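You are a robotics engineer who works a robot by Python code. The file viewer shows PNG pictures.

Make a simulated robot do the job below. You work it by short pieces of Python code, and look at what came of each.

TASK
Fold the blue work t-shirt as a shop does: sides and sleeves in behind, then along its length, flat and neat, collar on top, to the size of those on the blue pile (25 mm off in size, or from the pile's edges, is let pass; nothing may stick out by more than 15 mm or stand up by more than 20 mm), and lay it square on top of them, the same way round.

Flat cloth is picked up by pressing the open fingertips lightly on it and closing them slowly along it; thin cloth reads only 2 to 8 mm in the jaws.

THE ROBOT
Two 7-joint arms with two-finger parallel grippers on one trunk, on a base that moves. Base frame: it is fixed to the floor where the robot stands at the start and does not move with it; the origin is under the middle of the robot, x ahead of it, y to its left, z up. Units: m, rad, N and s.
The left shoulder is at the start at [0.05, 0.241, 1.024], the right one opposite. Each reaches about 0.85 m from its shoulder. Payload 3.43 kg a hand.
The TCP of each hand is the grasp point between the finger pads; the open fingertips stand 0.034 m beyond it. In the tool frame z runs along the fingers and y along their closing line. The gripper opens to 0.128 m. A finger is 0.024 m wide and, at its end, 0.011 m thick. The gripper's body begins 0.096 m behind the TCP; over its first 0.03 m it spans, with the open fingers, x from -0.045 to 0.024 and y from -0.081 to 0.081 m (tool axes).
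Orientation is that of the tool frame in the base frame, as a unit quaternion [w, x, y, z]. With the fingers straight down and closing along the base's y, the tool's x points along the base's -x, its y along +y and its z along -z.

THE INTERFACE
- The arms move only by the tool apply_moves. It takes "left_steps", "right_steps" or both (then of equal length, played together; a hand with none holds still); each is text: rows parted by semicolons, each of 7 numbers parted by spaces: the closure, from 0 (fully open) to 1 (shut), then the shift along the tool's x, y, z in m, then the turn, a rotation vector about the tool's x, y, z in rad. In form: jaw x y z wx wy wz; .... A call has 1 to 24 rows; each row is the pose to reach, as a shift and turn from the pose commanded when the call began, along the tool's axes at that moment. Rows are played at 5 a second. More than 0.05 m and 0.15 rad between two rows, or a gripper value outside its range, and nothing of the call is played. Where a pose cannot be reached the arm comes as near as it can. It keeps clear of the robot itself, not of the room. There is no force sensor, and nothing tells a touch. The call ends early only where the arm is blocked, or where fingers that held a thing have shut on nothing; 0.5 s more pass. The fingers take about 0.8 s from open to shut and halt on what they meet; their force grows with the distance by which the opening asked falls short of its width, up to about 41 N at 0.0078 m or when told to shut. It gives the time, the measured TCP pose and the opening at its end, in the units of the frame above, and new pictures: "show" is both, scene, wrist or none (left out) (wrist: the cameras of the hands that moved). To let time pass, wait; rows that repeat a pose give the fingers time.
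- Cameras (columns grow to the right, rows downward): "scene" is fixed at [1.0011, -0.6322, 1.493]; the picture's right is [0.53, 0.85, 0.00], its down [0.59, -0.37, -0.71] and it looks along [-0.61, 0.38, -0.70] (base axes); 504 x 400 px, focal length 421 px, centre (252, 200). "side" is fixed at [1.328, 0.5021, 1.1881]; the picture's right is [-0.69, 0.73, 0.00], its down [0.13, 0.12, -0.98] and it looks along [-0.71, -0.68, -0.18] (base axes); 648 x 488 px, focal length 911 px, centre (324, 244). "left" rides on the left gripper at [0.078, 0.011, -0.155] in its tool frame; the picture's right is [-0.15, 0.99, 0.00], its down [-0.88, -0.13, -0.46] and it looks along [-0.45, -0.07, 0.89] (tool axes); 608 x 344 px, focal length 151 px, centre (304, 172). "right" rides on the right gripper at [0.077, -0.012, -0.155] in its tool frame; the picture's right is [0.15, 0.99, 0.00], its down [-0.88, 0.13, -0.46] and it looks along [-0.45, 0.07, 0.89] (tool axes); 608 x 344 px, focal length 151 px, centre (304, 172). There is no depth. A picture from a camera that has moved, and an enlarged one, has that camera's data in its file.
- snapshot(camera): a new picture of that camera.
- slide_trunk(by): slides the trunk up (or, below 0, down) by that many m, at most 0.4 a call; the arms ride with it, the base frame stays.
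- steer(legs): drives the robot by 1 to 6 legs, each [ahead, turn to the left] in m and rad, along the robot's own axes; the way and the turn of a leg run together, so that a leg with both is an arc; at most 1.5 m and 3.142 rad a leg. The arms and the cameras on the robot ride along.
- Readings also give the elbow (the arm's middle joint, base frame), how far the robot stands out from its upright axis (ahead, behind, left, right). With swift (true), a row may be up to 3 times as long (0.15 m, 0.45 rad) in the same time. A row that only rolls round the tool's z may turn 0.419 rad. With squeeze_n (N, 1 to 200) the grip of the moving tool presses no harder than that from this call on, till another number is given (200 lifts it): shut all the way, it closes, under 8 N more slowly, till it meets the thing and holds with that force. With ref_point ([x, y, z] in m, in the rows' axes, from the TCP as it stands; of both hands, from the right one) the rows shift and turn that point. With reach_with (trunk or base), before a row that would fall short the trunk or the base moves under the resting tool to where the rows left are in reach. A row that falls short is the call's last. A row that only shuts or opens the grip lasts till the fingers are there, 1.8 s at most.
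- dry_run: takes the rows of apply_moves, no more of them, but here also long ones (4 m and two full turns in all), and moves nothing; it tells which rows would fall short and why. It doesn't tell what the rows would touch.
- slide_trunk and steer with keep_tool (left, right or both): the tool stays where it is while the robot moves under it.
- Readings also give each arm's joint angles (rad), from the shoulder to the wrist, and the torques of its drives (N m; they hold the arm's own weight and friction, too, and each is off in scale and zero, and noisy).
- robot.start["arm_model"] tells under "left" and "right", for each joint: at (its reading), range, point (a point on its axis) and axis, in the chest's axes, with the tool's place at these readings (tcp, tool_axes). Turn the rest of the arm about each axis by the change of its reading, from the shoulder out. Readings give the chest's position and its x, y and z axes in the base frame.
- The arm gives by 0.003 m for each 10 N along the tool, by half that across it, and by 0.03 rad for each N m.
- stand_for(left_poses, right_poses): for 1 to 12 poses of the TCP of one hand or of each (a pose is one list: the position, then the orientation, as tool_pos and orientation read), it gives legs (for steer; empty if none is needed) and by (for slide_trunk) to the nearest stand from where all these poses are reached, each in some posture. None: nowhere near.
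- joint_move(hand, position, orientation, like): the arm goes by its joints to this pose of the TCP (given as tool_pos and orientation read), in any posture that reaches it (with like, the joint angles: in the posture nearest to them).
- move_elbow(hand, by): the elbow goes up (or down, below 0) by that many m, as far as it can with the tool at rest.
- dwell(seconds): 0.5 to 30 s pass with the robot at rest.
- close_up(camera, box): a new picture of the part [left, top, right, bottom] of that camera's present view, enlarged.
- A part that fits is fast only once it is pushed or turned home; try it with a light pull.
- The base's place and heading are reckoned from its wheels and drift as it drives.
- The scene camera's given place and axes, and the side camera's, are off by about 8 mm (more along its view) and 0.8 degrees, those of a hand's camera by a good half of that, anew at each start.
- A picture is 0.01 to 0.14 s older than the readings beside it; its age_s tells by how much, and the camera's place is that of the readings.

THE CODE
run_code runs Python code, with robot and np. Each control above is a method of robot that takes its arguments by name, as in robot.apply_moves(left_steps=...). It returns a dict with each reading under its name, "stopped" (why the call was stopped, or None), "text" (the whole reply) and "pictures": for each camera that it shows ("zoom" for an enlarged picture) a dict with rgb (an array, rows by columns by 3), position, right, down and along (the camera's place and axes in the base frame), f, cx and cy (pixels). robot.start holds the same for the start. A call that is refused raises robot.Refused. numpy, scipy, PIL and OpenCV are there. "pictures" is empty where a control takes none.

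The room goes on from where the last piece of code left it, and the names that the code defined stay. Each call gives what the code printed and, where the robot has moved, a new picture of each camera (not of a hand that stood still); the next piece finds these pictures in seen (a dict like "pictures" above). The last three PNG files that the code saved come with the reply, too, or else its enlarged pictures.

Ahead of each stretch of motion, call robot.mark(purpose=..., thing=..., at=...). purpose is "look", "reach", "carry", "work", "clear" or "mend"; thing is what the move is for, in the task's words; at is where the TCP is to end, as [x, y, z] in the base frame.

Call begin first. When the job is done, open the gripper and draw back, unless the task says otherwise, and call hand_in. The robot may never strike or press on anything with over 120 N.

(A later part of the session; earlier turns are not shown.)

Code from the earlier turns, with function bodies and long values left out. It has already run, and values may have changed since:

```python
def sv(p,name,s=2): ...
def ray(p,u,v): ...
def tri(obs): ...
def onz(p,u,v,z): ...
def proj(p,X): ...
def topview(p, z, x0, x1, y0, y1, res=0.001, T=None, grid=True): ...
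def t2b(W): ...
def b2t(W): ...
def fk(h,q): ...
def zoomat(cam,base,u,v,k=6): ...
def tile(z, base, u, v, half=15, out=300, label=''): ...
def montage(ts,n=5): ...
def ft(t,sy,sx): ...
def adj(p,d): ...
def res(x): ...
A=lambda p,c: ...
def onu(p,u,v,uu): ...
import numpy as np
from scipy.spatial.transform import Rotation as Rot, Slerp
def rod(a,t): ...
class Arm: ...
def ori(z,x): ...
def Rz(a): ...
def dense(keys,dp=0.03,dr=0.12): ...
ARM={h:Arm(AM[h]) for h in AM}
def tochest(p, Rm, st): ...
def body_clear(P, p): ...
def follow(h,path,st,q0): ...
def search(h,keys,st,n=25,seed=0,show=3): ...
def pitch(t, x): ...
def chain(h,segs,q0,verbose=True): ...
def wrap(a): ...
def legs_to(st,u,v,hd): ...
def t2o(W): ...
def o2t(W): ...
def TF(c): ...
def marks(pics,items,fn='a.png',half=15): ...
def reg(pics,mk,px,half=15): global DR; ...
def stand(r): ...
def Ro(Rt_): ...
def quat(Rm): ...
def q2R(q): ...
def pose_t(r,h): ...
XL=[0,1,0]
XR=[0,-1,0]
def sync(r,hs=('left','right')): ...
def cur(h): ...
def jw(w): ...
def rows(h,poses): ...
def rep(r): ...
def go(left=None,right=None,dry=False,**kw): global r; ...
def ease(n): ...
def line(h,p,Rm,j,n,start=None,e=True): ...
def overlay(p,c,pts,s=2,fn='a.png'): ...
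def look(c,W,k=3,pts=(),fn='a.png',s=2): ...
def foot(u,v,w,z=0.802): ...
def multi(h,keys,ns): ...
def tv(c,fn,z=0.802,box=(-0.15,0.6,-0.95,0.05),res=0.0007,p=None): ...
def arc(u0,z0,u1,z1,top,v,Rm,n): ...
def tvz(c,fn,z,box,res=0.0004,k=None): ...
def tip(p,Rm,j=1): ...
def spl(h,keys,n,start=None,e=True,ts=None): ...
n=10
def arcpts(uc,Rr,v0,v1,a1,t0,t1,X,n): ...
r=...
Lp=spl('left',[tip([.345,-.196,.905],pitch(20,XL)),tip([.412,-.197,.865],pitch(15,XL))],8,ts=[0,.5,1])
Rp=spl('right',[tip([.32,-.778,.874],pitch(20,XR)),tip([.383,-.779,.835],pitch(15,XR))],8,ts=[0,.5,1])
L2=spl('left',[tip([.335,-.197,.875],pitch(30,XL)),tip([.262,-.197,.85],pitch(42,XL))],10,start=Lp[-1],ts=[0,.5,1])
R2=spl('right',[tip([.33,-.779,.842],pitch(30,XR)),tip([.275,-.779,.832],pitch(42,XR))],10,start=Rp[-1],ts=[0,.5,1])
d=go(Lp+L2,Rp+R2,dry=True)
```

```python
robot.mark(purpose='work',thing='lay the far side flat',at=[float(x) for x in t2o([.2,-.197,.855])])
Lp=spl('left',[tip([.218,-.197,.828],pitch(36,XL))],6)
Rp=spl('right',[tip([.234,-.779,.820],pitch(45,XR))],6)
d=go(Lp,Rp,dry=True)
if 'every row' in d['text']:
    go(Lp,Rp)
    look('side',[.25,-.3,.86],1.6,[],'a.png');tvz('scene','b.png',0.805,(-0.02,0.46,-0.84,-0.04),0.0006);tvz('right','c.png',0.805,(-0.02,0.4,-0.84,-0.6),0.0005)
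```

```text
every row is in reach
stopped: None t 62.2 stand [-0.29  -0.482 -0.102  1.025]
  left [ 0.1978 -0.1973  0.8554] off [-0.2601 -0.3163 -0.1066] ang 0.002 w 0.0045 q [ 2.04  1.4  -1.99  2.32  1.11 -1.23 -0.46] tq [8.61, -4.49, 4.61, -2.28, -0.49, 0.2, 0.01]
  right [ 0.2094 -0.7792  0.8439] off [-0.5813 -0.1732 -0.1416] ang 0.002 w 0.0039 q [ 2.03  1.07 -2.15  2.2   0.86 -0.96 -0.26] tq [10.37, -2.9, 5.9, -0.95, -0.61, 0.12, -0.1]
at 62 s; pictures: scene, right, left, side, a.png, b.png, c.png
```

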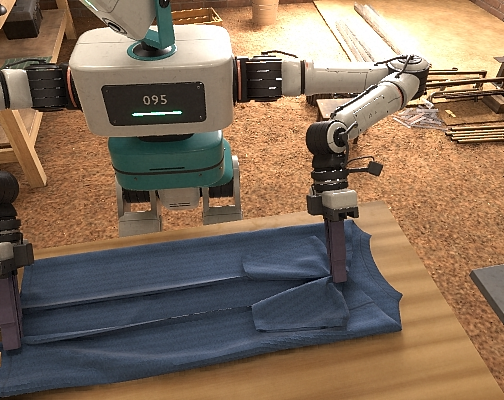

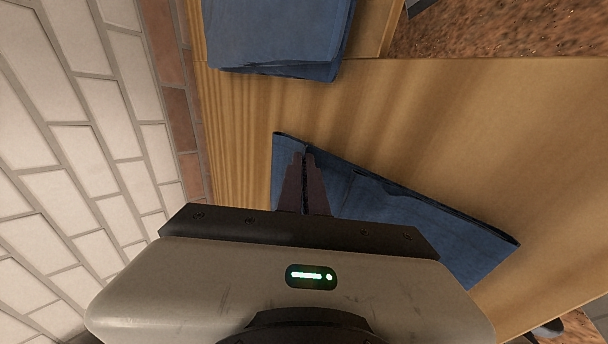

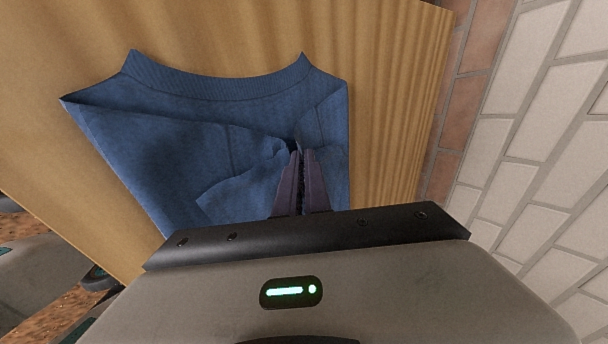

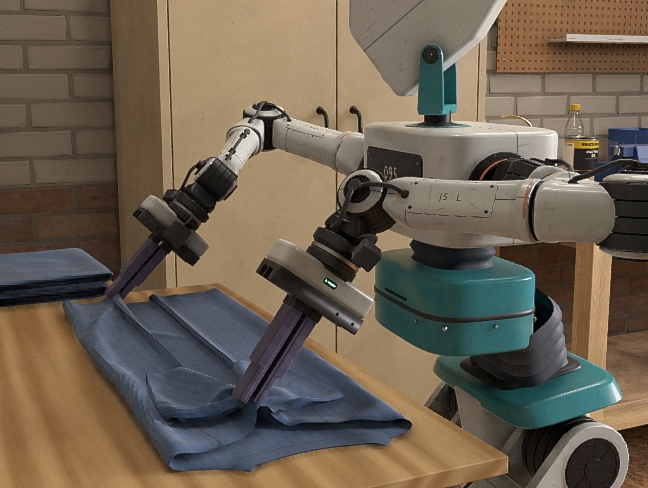

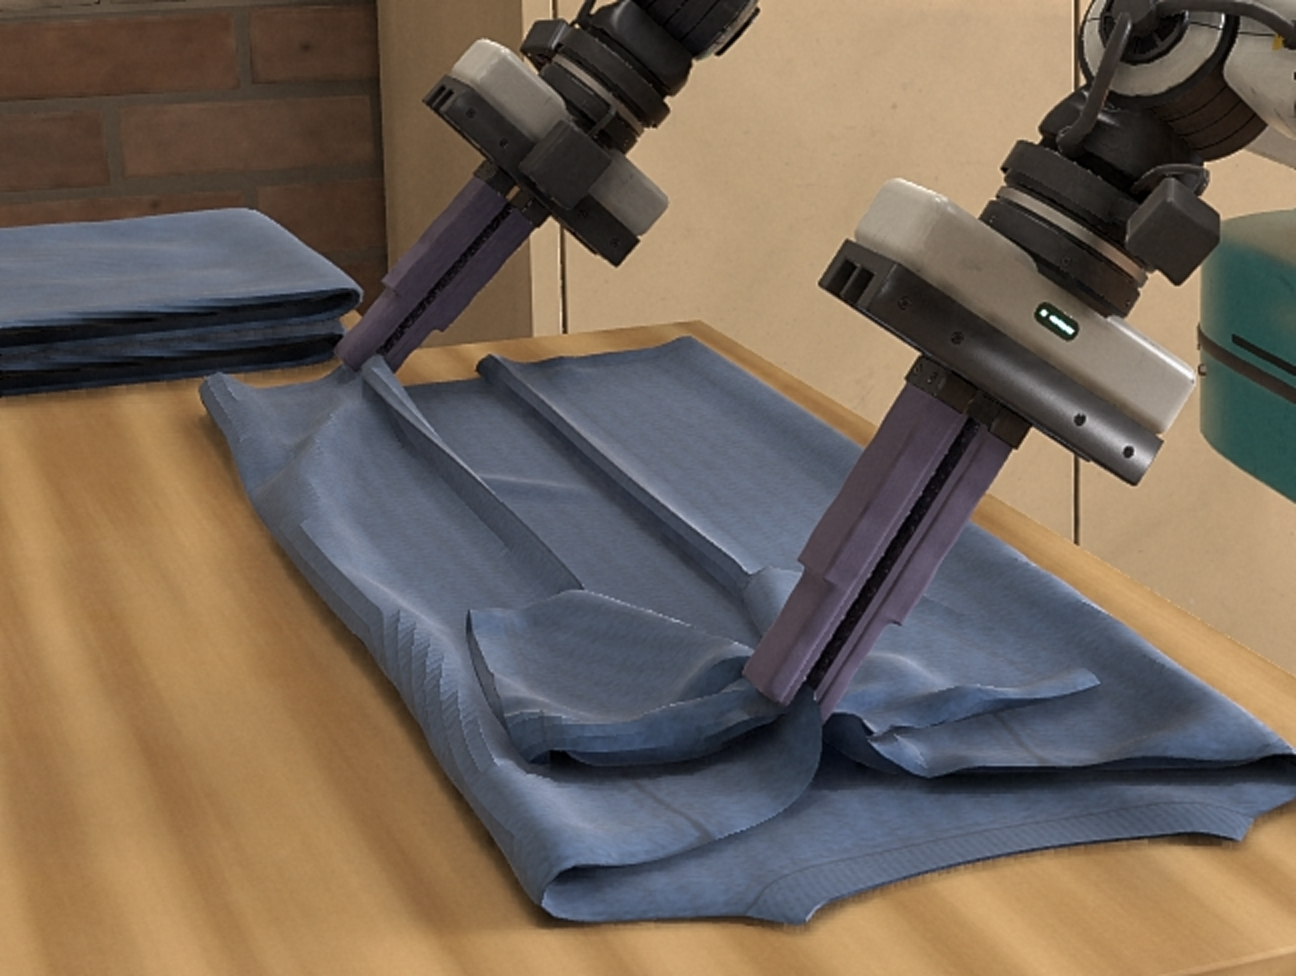

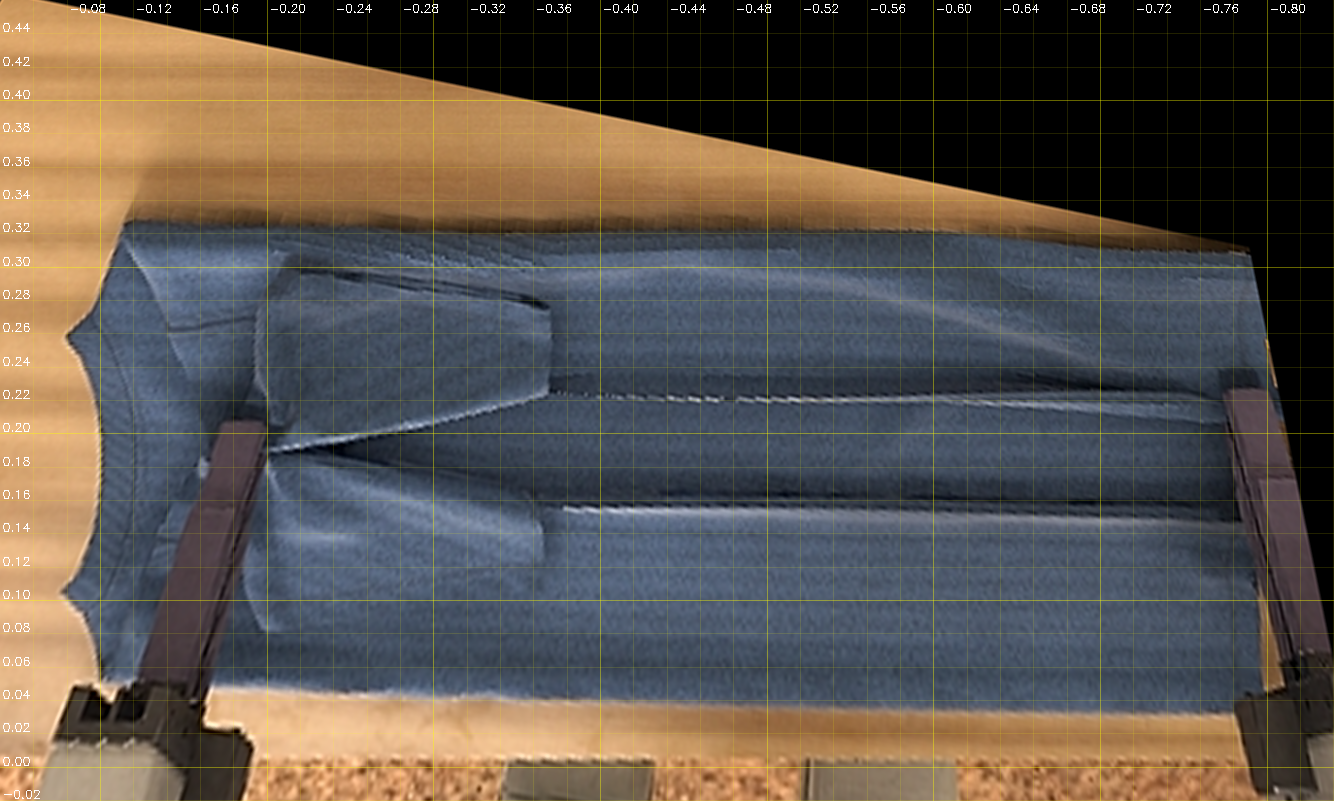

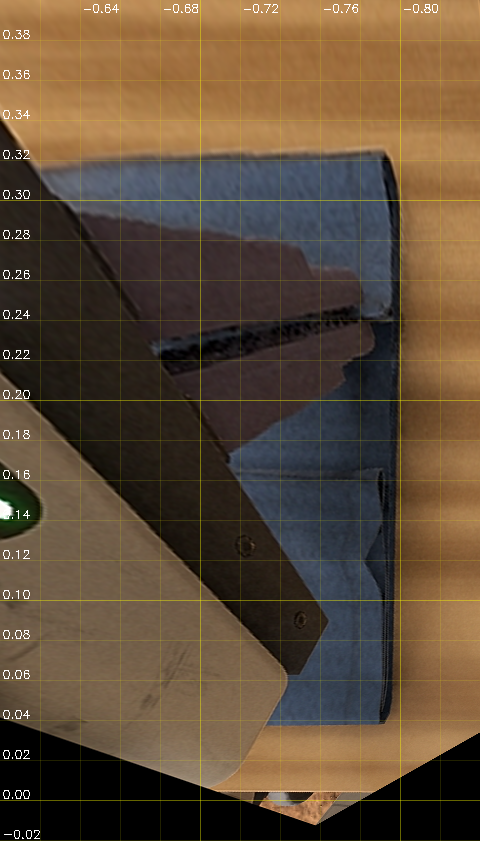

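```python
robot.mark(purpose='clear',thing='far side of the t-shirt',at=[float(x) for x in t2o([.19,-.197,.94])])
Lp=spl('left',[tip([.219,-.197,.834],pitch(36,XL),jw(.024)),tip([.218,-.197,.836],pitch(35,XL),jw(.026)),tip([.205,-.197,.86],pitch(25,XL),jw(.03)),tip([.2,-.2,.92],pitch(10,XL),jw(.046))],12,ts=[0,.2,.4,.65,1],e=False)
Rp=spl('right',[tip([.234,-.779,.825],pitch(45,XR),jw(.024)),tip([.232,-.779,.826],pitch(44,XR),jw(.026)),tip([.195,-.779,.835],pitch(30,XR),jw(.03)),tip([.165,-.779,.91],pitch(10,XR),jw(.046))],12,ts=[0,.2,.4,.65,1],e=False)
d=go(Lp,Rp,dry=True)
if 'every row' in d['text']:
    go(Lp,Rp)
    look('side',[.2,-.3,.83],1.7,[],'a.png');tvz('scene','b.png',0.805,(-0.02,0.46,-0.84,-0.04),0.0006);look('right',[.18,-.79,.8],2.2,[],'c.png')
```

```text
every row is in reach
stopped: None t 65.9 stand [-0.29  -0.482 -0.102  1.024]
  left [ 0.1936 -0.2003  0.9533] off [-0.4498 -0.2855 -0.1835] ang 0.003 w 0.0463 q [ 2.23  1.09 -1.87  1.83  1.8  -1.65 -0.76] tq [10.91, -4.04, 5.07, -3.79, -0.14, 0.08, 0.05]
  right [ 0.1595 -0.7792  0.9426] off [ 0.3973 -0.2492 -0.8835] ang 0.005 w 0.0459 q [ 2.27  0.86 -2.    1.78  1.91 -1.47 -0.84] tq [11.39, -3.74, 5.77, -2.21, -0.24, 0.14, 0.04]
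at 66 s; pictures: scene, right, left, side, a.png, b.png, c.png
```

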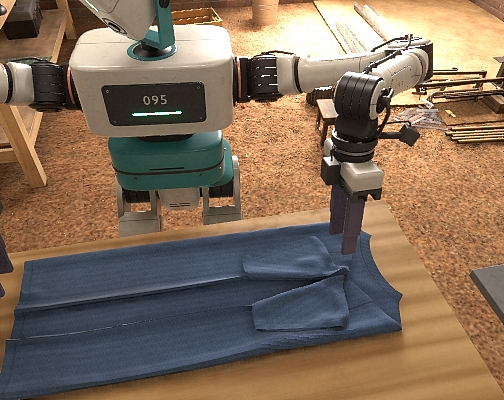

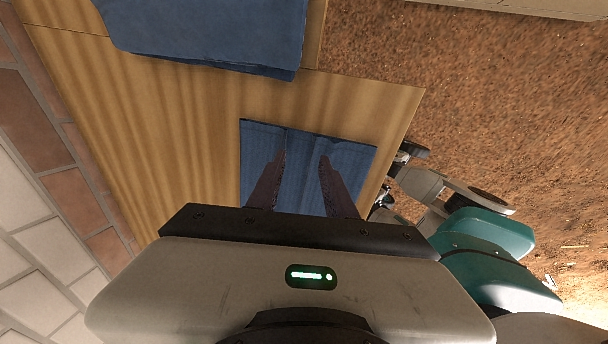

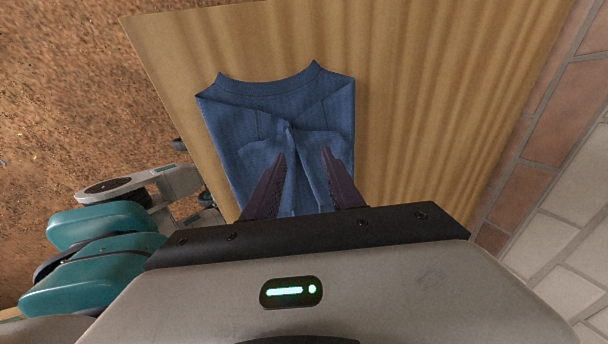

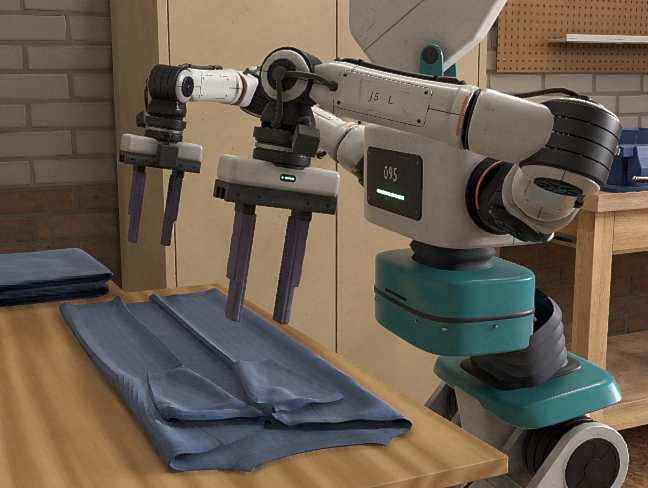

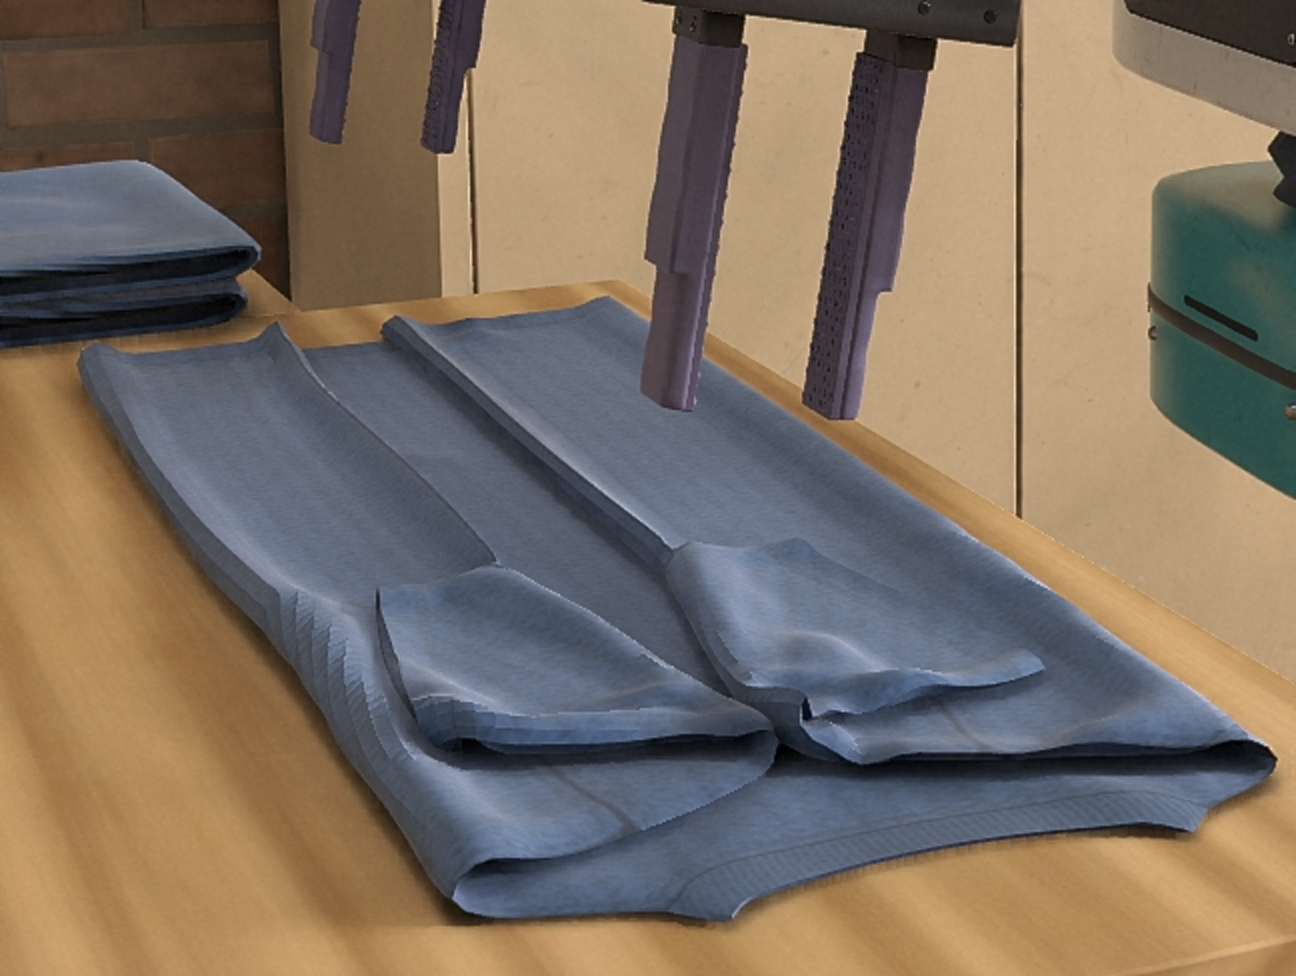

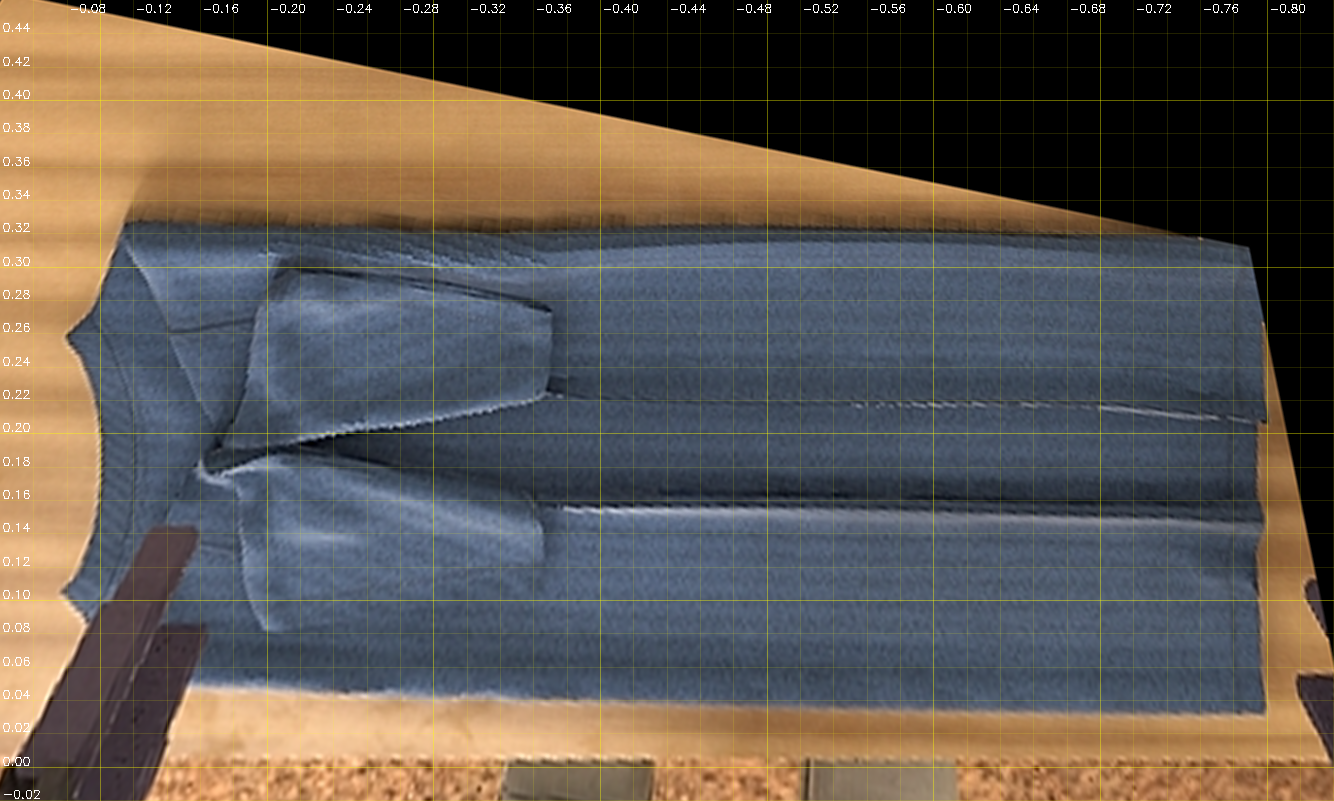

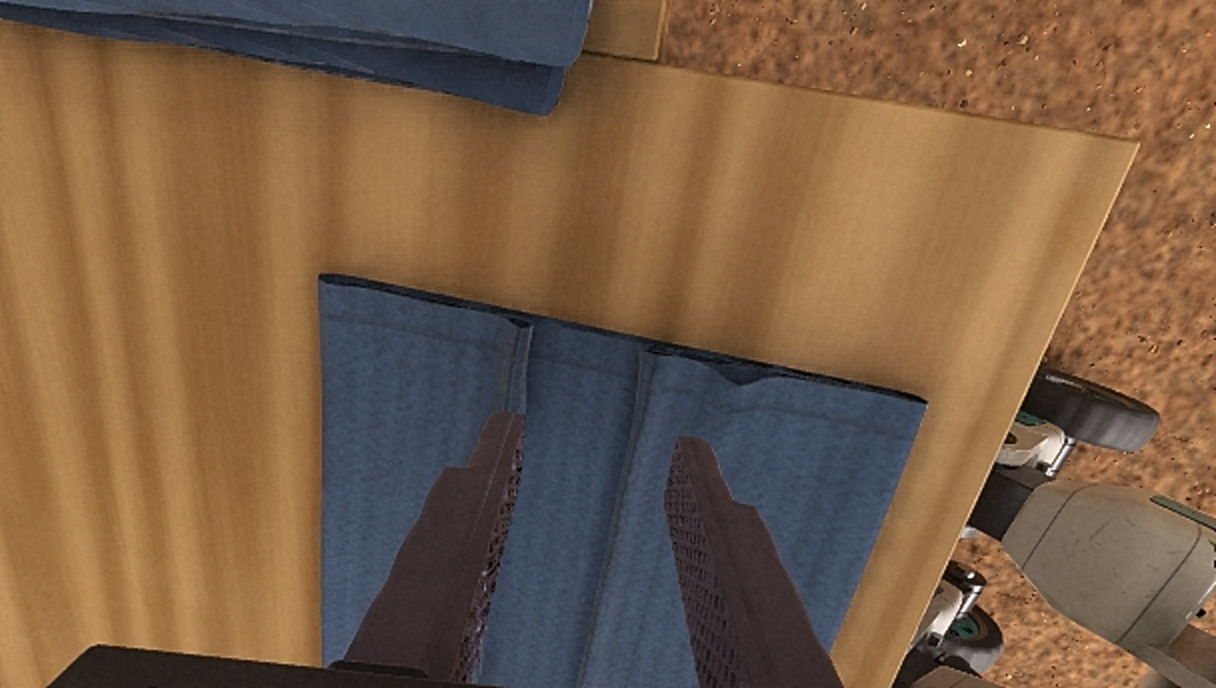

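```python
def lean(t,x,pu=0): # fingers tilted t deg toward -v (and pu deg toward +u)
    t=np.radians(t);return Rot.from_rotvec([-t,0,0]).as_matrix()@pitch(pu,x)
print(lean(30,[1,0,0])[:,2])
def segd(a,b,c,d):
    t=np.linspace(0,1,12)[:,None];P=a+(b-a)*t;Q=c+(d-c)*t;return np.linalg.norm(P[:,None]-Q[None],axis=2).min()
def armgap(qL_,qR_):
    fl=ARM['left'].fk(qL_);fr=ARM['right'].fk(qR_)
    def sg(f):
        p,Rm,P,_=f;return [(P[1],P[3],.05),(P[3],P[5],.045),(P[5],p-Rm[:,2]*.1,.052),(p-Rm[:,2]*.115-Rm[:,1]*.06,p-Rm[:,2]*.115+Rm[:,1]*.06,.035),(p-Rm[:,2]*.17,p-Rm[:,2]*.16+Rm[:,0]*.08,.025)]
    return min(segd(a,b,c,d)-r1-r2 for a,b,r1 in sg(fl) for c,d,r2 in sg(fr))
def both(segs,qL_,qR_):
    for name,kl,kr,st in segs:
        out=[]
        for h,keys,q in(('left',kl,qL_),('right',kr,qR_)):
            f=ARM[h].fk(q);Rb=Rz(st[2]);c0=(Rb@f[0]+[st[0],st[1],st[3]],Rb@f[1],1)
            path=[p[:2] for p in spl(h,keys,20,start=c0,e=False,ts=np.linspace(0,1,len(keys)+1))];out.append(follow(h,path,st,q))
        n=min(len(out[0][3]),len(out[1][3]));gap=min(armgap(out[0][3][i],out[1][3][i]) for i in range(n))
        qL_,qR_=out[0][3][-1],out[1][3][-1]
        print('%-7s gap %.3f'%(name,gap),*['| n%d e%.3f mg%.2f cl%.3f %s'%(len(o[3]),o[0],o[1],o[2],o[3][-1].round(2)) for o in out])
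    return qL_,qR_
XF=[1,0,0];XN=[-1,0,0]
def pair(v,z,t,j=1,uf=.268,un=.085): return tip([uf,v,z],lean(t,XF),j),tip([un,v,z],lean(t,XN),j)
def pk(*ps): return [p[0] for p in ps],[p[1] for p in ps]
for ur,vr,h1,h2 in [(-.24,-.497,-30,4),(-.23,-.50,-27,2)]:
    sa=(ur,vr,np.radians(h1),1.024);sb=(ur,vr,np.radians(h2),1.024);print(sa)
    qa=both([('reach',*pk(pair(-.785,.88,0),pair(-.785,.80,0)),sa),('lift',*pk(pair(-.80,.95,30),pair(-.88,1.16,70)),sa),('over',*pk(pair(-.80,1.09,62),pair(-.72,1.0,55)),sa)],r['left_joint angles'],r['right_joint angles'])
    qs=[ARM[h].ik(*tochest(*pair(-.72,1.0,55)[i][:2],sb),qa[i],it=100) for i,h in enumerate(('left','right'))];print([q[1] for q in qs])
    qb=both([('lay',*pk(pair(-.6,.94,45),pair(-.46,.84,30)),sb)],qs[0][0],qs[1][0])
```

```text
[ 0.    -0.5   -0.866]
(-0.24, -0.497, np.float64(-0.5235987755982988), 1.024)
reach   gap 0.070 | n20 e0.000 mg0.27 cl0.075 [ 1.71 -0.07 -1.72  0.71  1.78 -1.58 -1.85] | n20 e0.000 mg0.50 cl0.144 [ 1.9   0.48 -1.81  1.81  1.83 -1.42  0.75]
lift    gap 0.078 | n20 e0.000 mg0.39 cl0.096 [ 1.78  0.37 -1.13  1.25  1.74 -0.9  -1.69] | n20 e0.000 mg0.08 cl0.060 [ 2.73 -0.09 -2.18  1.5   1.76 -1.92  0.4 ]
over    gap 0.079 | n20 e0.000 mg0.72 cl0.146 [ 1.52  0.84 -1.08  1.79  1.73 -1.07 -1.66] | n20 e0.000 mg0.05 cl0.017 [ 2.52 -0.35 -1.94  1.45  2.04 -1.94  0.87]
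[np.float64(6.949138445257866e-07), np.float64(6.610393142853436e-06)]
lay     gap 0.041 | n20 e0.000 mg0.35 cl0.093 [ 1.48  0.47 -1.28  1.45  1.79 -1.4  -2.24] | n20 e0.000 mg0.08 cl0.042 [ 2.06 -0.27 -1.87  1.43  2.15 -1.78  1.61]
(-0.23, -0.5, np.float64(-0.47123889803846897), 1.024)
reach   gap 0.068 | n20 e0.000 mg0.18 cl0.065 [ 1.7  -0.15 -1.7   0.66  1.76 -1.59 -1.86] | n20 e0.000 mg0.49 cl0.156 [ 1.91  0.57 -1.82  1.91  1.82 -1.42  0.82]
lift    gap 0.077 | n20 e0.000 mg0.32 cl0.086 [ 1.78  0.3  -1.12  1.23  1.74 -0.9  -1.7 ] | n20 e0.000 mg0.07 cl0.070 [ 2.78 -0.04 -2.2   1.58  1.8  -1.94  0.44]
over    gap 0.079 | n20 e0.000 mg0.73 cl0.137 [ 1.52  0.77 -1.08  1.78  1.71 -1.07 -1.66] | n20 e0.000 mg0.06 cl0.023 [ 2.56 -0.31 -1.95  1.53  2.09 -1.93  0.92]
[np.float64(2.742460549727106e-08), np.float64(3.877912353440597e-06)]
lay     gap 0.046 | n20 e0.000 mg0.43 cl0.103 [ 1.47  0.55 -1.27  1.55  1.78 -1.39 -2.19] | n20 e0.000 mg0.08 cl0.037 [ 2.05 -0.32 -1.83  1.41  2.14 -1.79  1.62]
at 66 s; pictures: none, as the robot has not moved
```

```python
robot.mark(purpose='reach',thing='hem of the t-shirt',at=[float(x) for x in t2o([.268,-.785,.87])])
r=robot.steer(legs=[[0.055,-0.505]]);sync(r);rep(r)
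pl,pr=pair(-.785,.85,-6.5,jw(.046))
Lp=spl('left',[pl],15);Rp=spl('right',[pr],15)
d=go(Lp,Rp,dry=True)
```

```text
stopped: None t 68.1 stand [-0.239 -0.501 -0.613  1.024]
  left [ 0.3216 -0.4923  0.9531] off [0. 0. 0.] ang 0.000 w 0.0463 q [ 2.23  1.09 -1.87  1.83  1.8  -1.65 -0.76] tq [11.12, -4.33, 5.24, -3.34, -0.2, 0.07, 0.02]
  right [ 0.0083 -0.9812  0.943 ] off [0. 0. 0.] ang 0.000 w 0.0459 q [ 2.26  0.86 -2.    1.78  1.91 -1.47 -0.84] tq [11.13, -3.02, 5.92, -2.04, -0.26, 0.15, 0.02]
every row is in reach
at 68 s; pictures: scene, right, left, side
```

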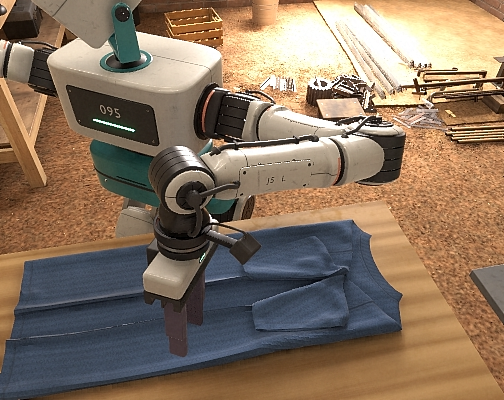

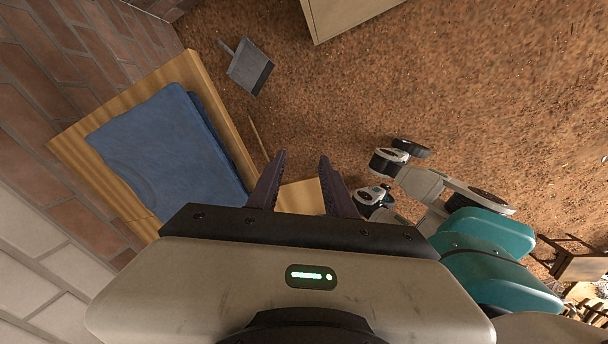

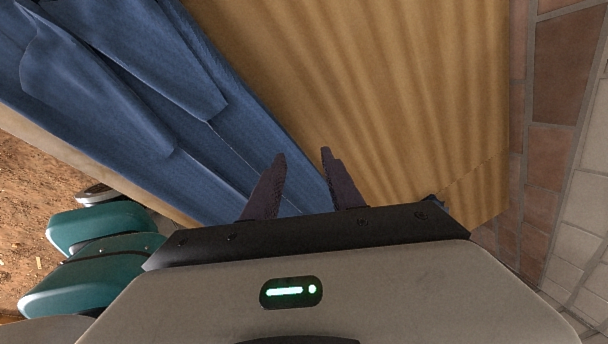

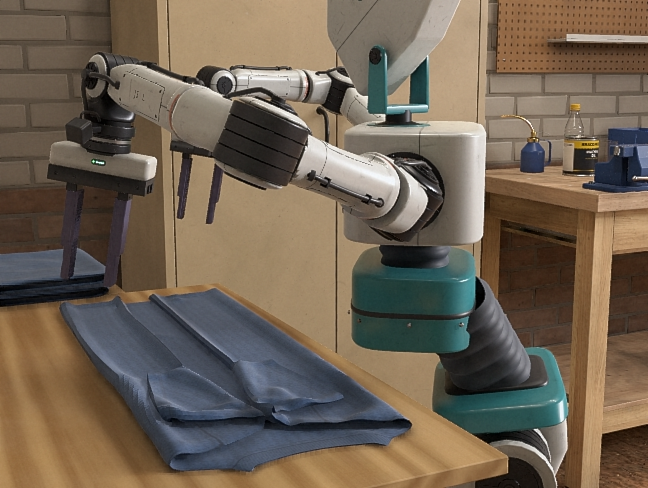

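```python
pics={c:robot.snapshot(camera=c)['pictures'][c] for c in('left','right')}
zP1=robot.close_up(camera='right',box=[40,45,290,235])['pictures']['zoom'];sv(zP1,'b.png',2)
mk=marks(pics,[('right','TR'),('right','leafNR'),('right','leafFR'),('right','notch')])
```

```text
at 68 s; pictures: b.png, a.png
```

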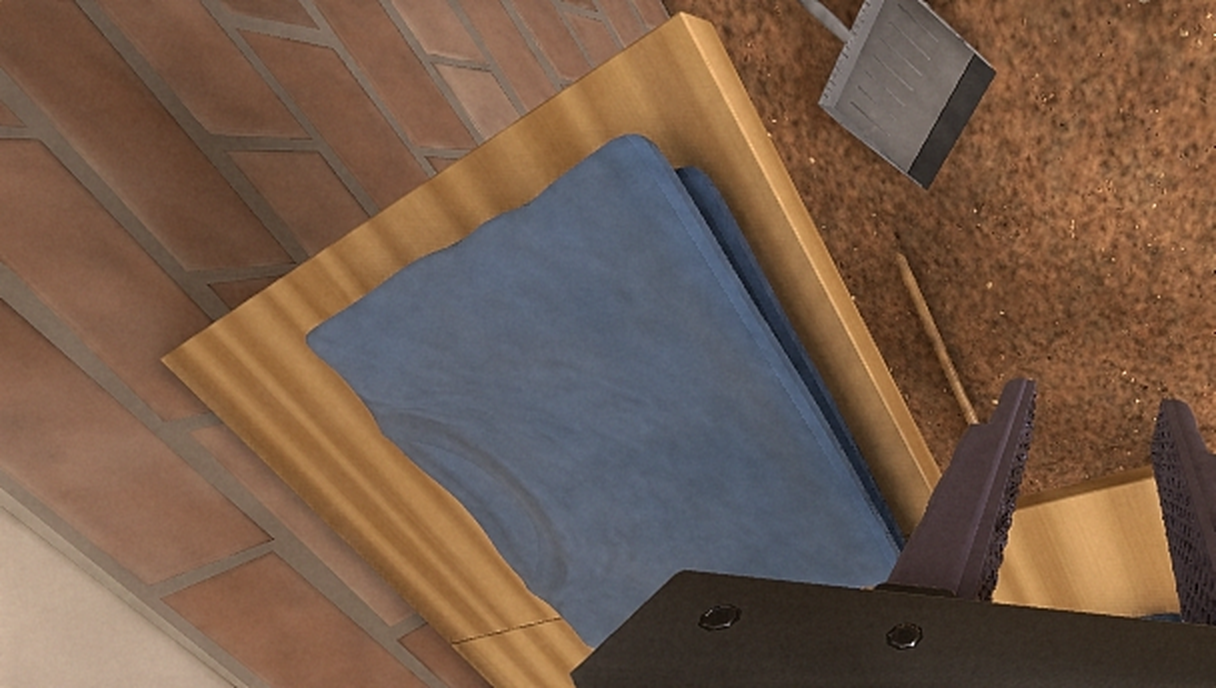

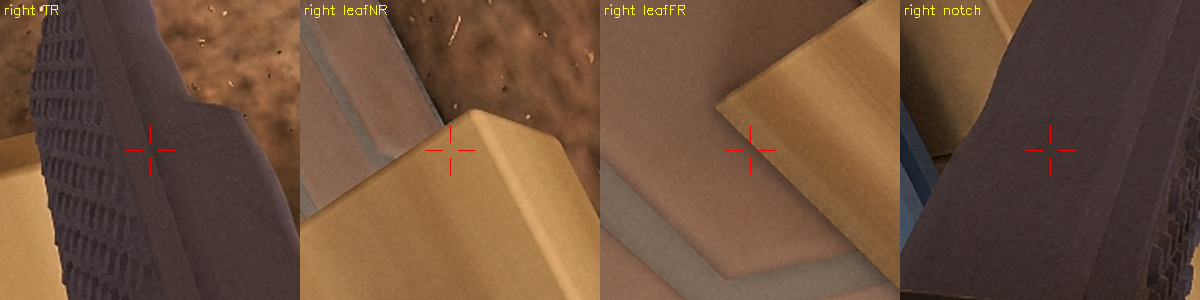

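```python
reg(pics,mk,[None,(473,110),(715,107),None])
pl,pr=pair(-.785,.85,-6.5,jw(.046))
Lp=spl('left',[pl],15);Rp=spl('right',[pr],15)
d=go(Lp,Rp,dry=True)
if 'every row' in d['text']:
    go(Lp,Rp)
    pics={c:robot.snapshot(camera=c)['pictures'][c] for c in('left','right')}
    mk=marks(pics,[('right','TR'),('right','leafNR'),('right','notch'),('left','leafNR'),('left','leafFR'),('right','TL')])
    tvz('left','b.png',0.804,(0.15,0.36,-0.88,-0.68),0.0003);tvz('right','c.png',0.804,(-0.02,0.2,-0.91,-0.68),0.0003)
```

```text
drift [ 0.0111 -0.0084 -0.0306] res [-0.2  0.1  0.5 -0.5]
every row is in reach
stopped: None t 72.1 stand [-0.243 -0.506 -0.597  1.024]
  left [ 0.2683 -0.7892  0.884 ] off [ 0.2631 -0.3075  0.2186] ang 0.004 w 0.0463 q [ 1.81 -0.07 -1.78  0.61  1.86 -1.74 -1.88] tq [18.04, 1.02, 2.25, -3.36, -0.03, -0.16, 0.02]
  right [ 0.0842 -0.7889  0.8846] off [-0.7996 -0.0193  0.8186] ang 0.004 w 0.0459 q [ 2.15  0.35 -2.02  1.67  2.21 -1.27  0.51] tq [13.63, 1.07, 5.43, -2.15, 0.08, -0.02, 0.02]
at 72 s; pictures: scene, right, left, side, a.png, b.png, c.png
```

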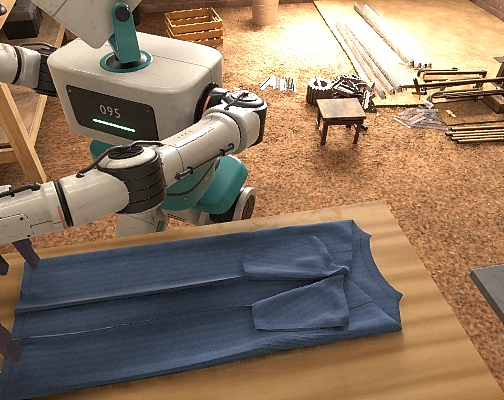

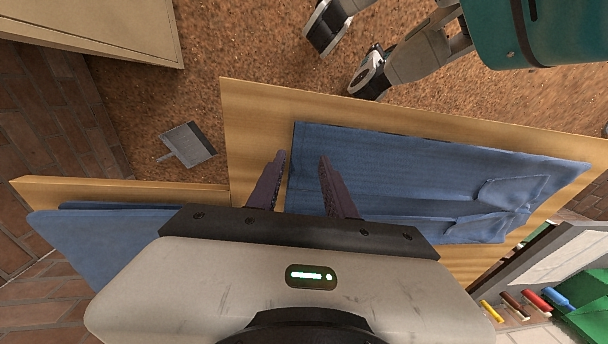

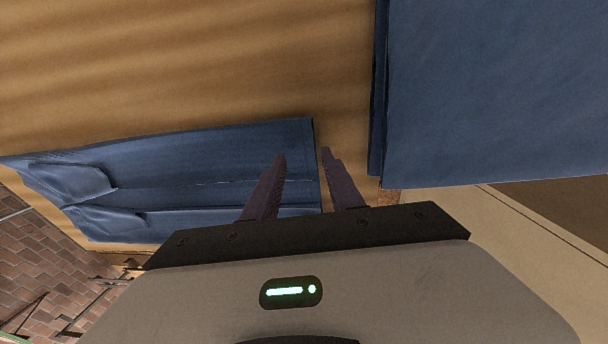

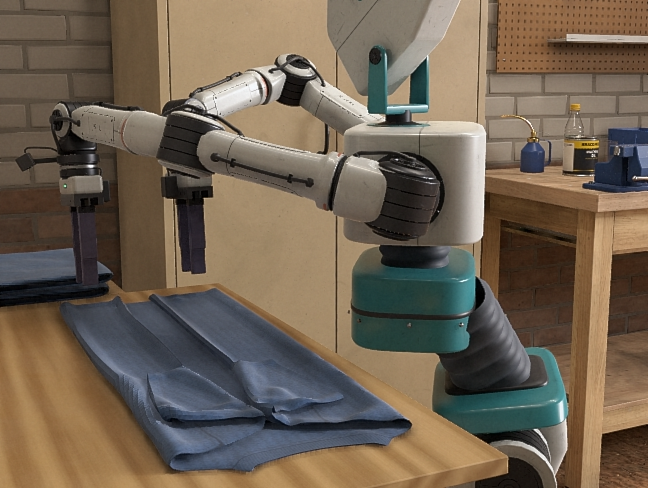

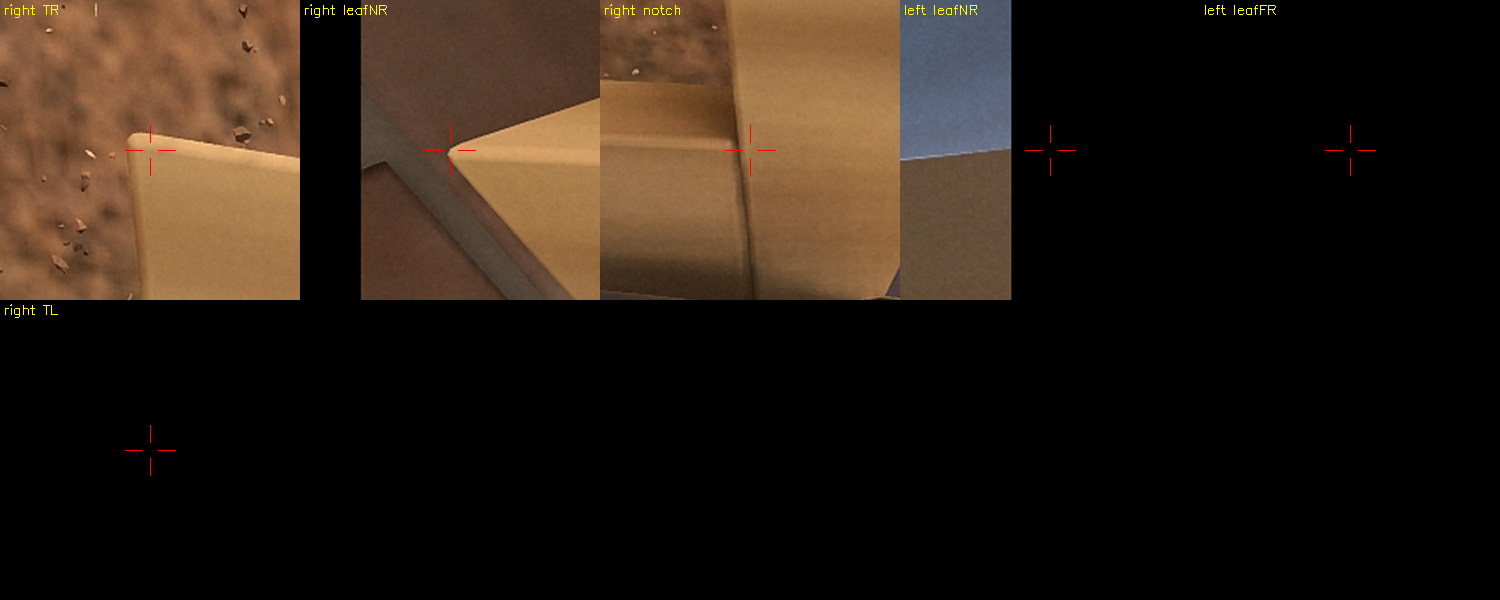

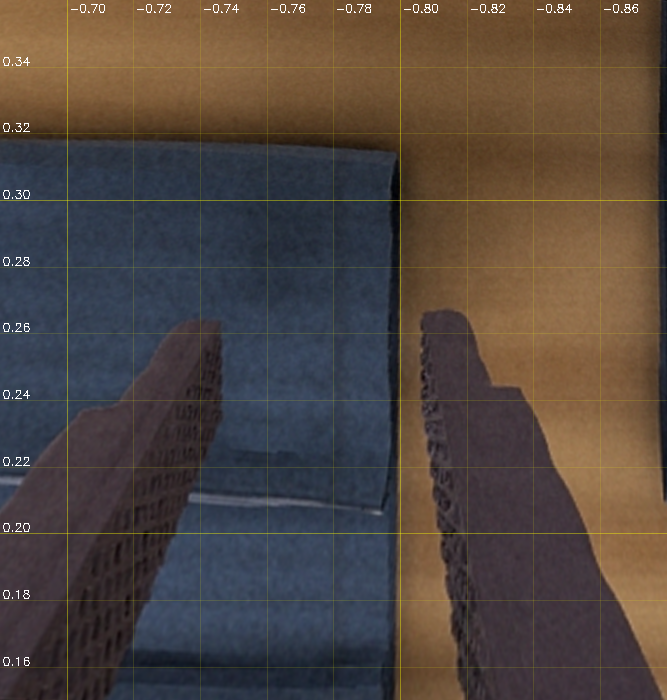

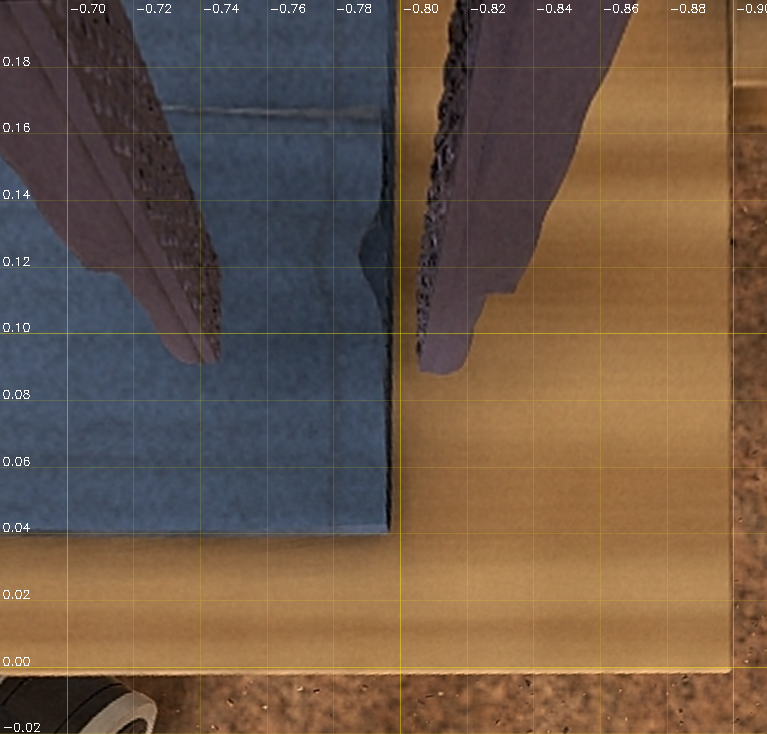

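```python
reg(pics,mk,[(130,139),(448,154),(738,143),None,None,None])
robot.mark(purpose='reach',thing='hem of the t-shirt',at=[float(x) for x in t2o([.268,-.787,.834])])
pl,pr=pair(-.7845,.800,-6.5,jw(.046),un=.087,uf=.266)
go(spl('left',[pl],5),spl('right',[pr],5))
look('side',[.26,-.785,.81],6,[],'a.png');look('side',[.087,-.785,.81],6,[],'b.png');
```

```text
drift [ 0.004  -0.0106 -0.0239] res [-0.  -0.1 -0.3  0.2  0.5  0.2]
stopped: None t 73.3 stand [-0.24  -0.501 -0.603  1.025]
  left [ 0.2666 -0.7887  0.8384] off [ 0.5769 -0.3037  4.6186] ang 0.006 w 0.0463 q [ 1.75 -0.04 -1.84  0.7   1.87 -1.64 -1.83] tq [12.6, -0.53, 1.92, -2.17, 0.09, -0.06, 0.07]
  right [ 0.086  -0.7873  0.8376] off [-0.9523  1.0069  3.8186] ang 0.001 w 0.0458 q [ 2.09  0.34 -2.08  1.7   2.15 -1.17  0.52] tq [11.03, 0.68, 3.67, -1.71, -0.09, 0.17, 0.0]
at 74 s; pictures: scene, right, left, side, a.png, b.png
```

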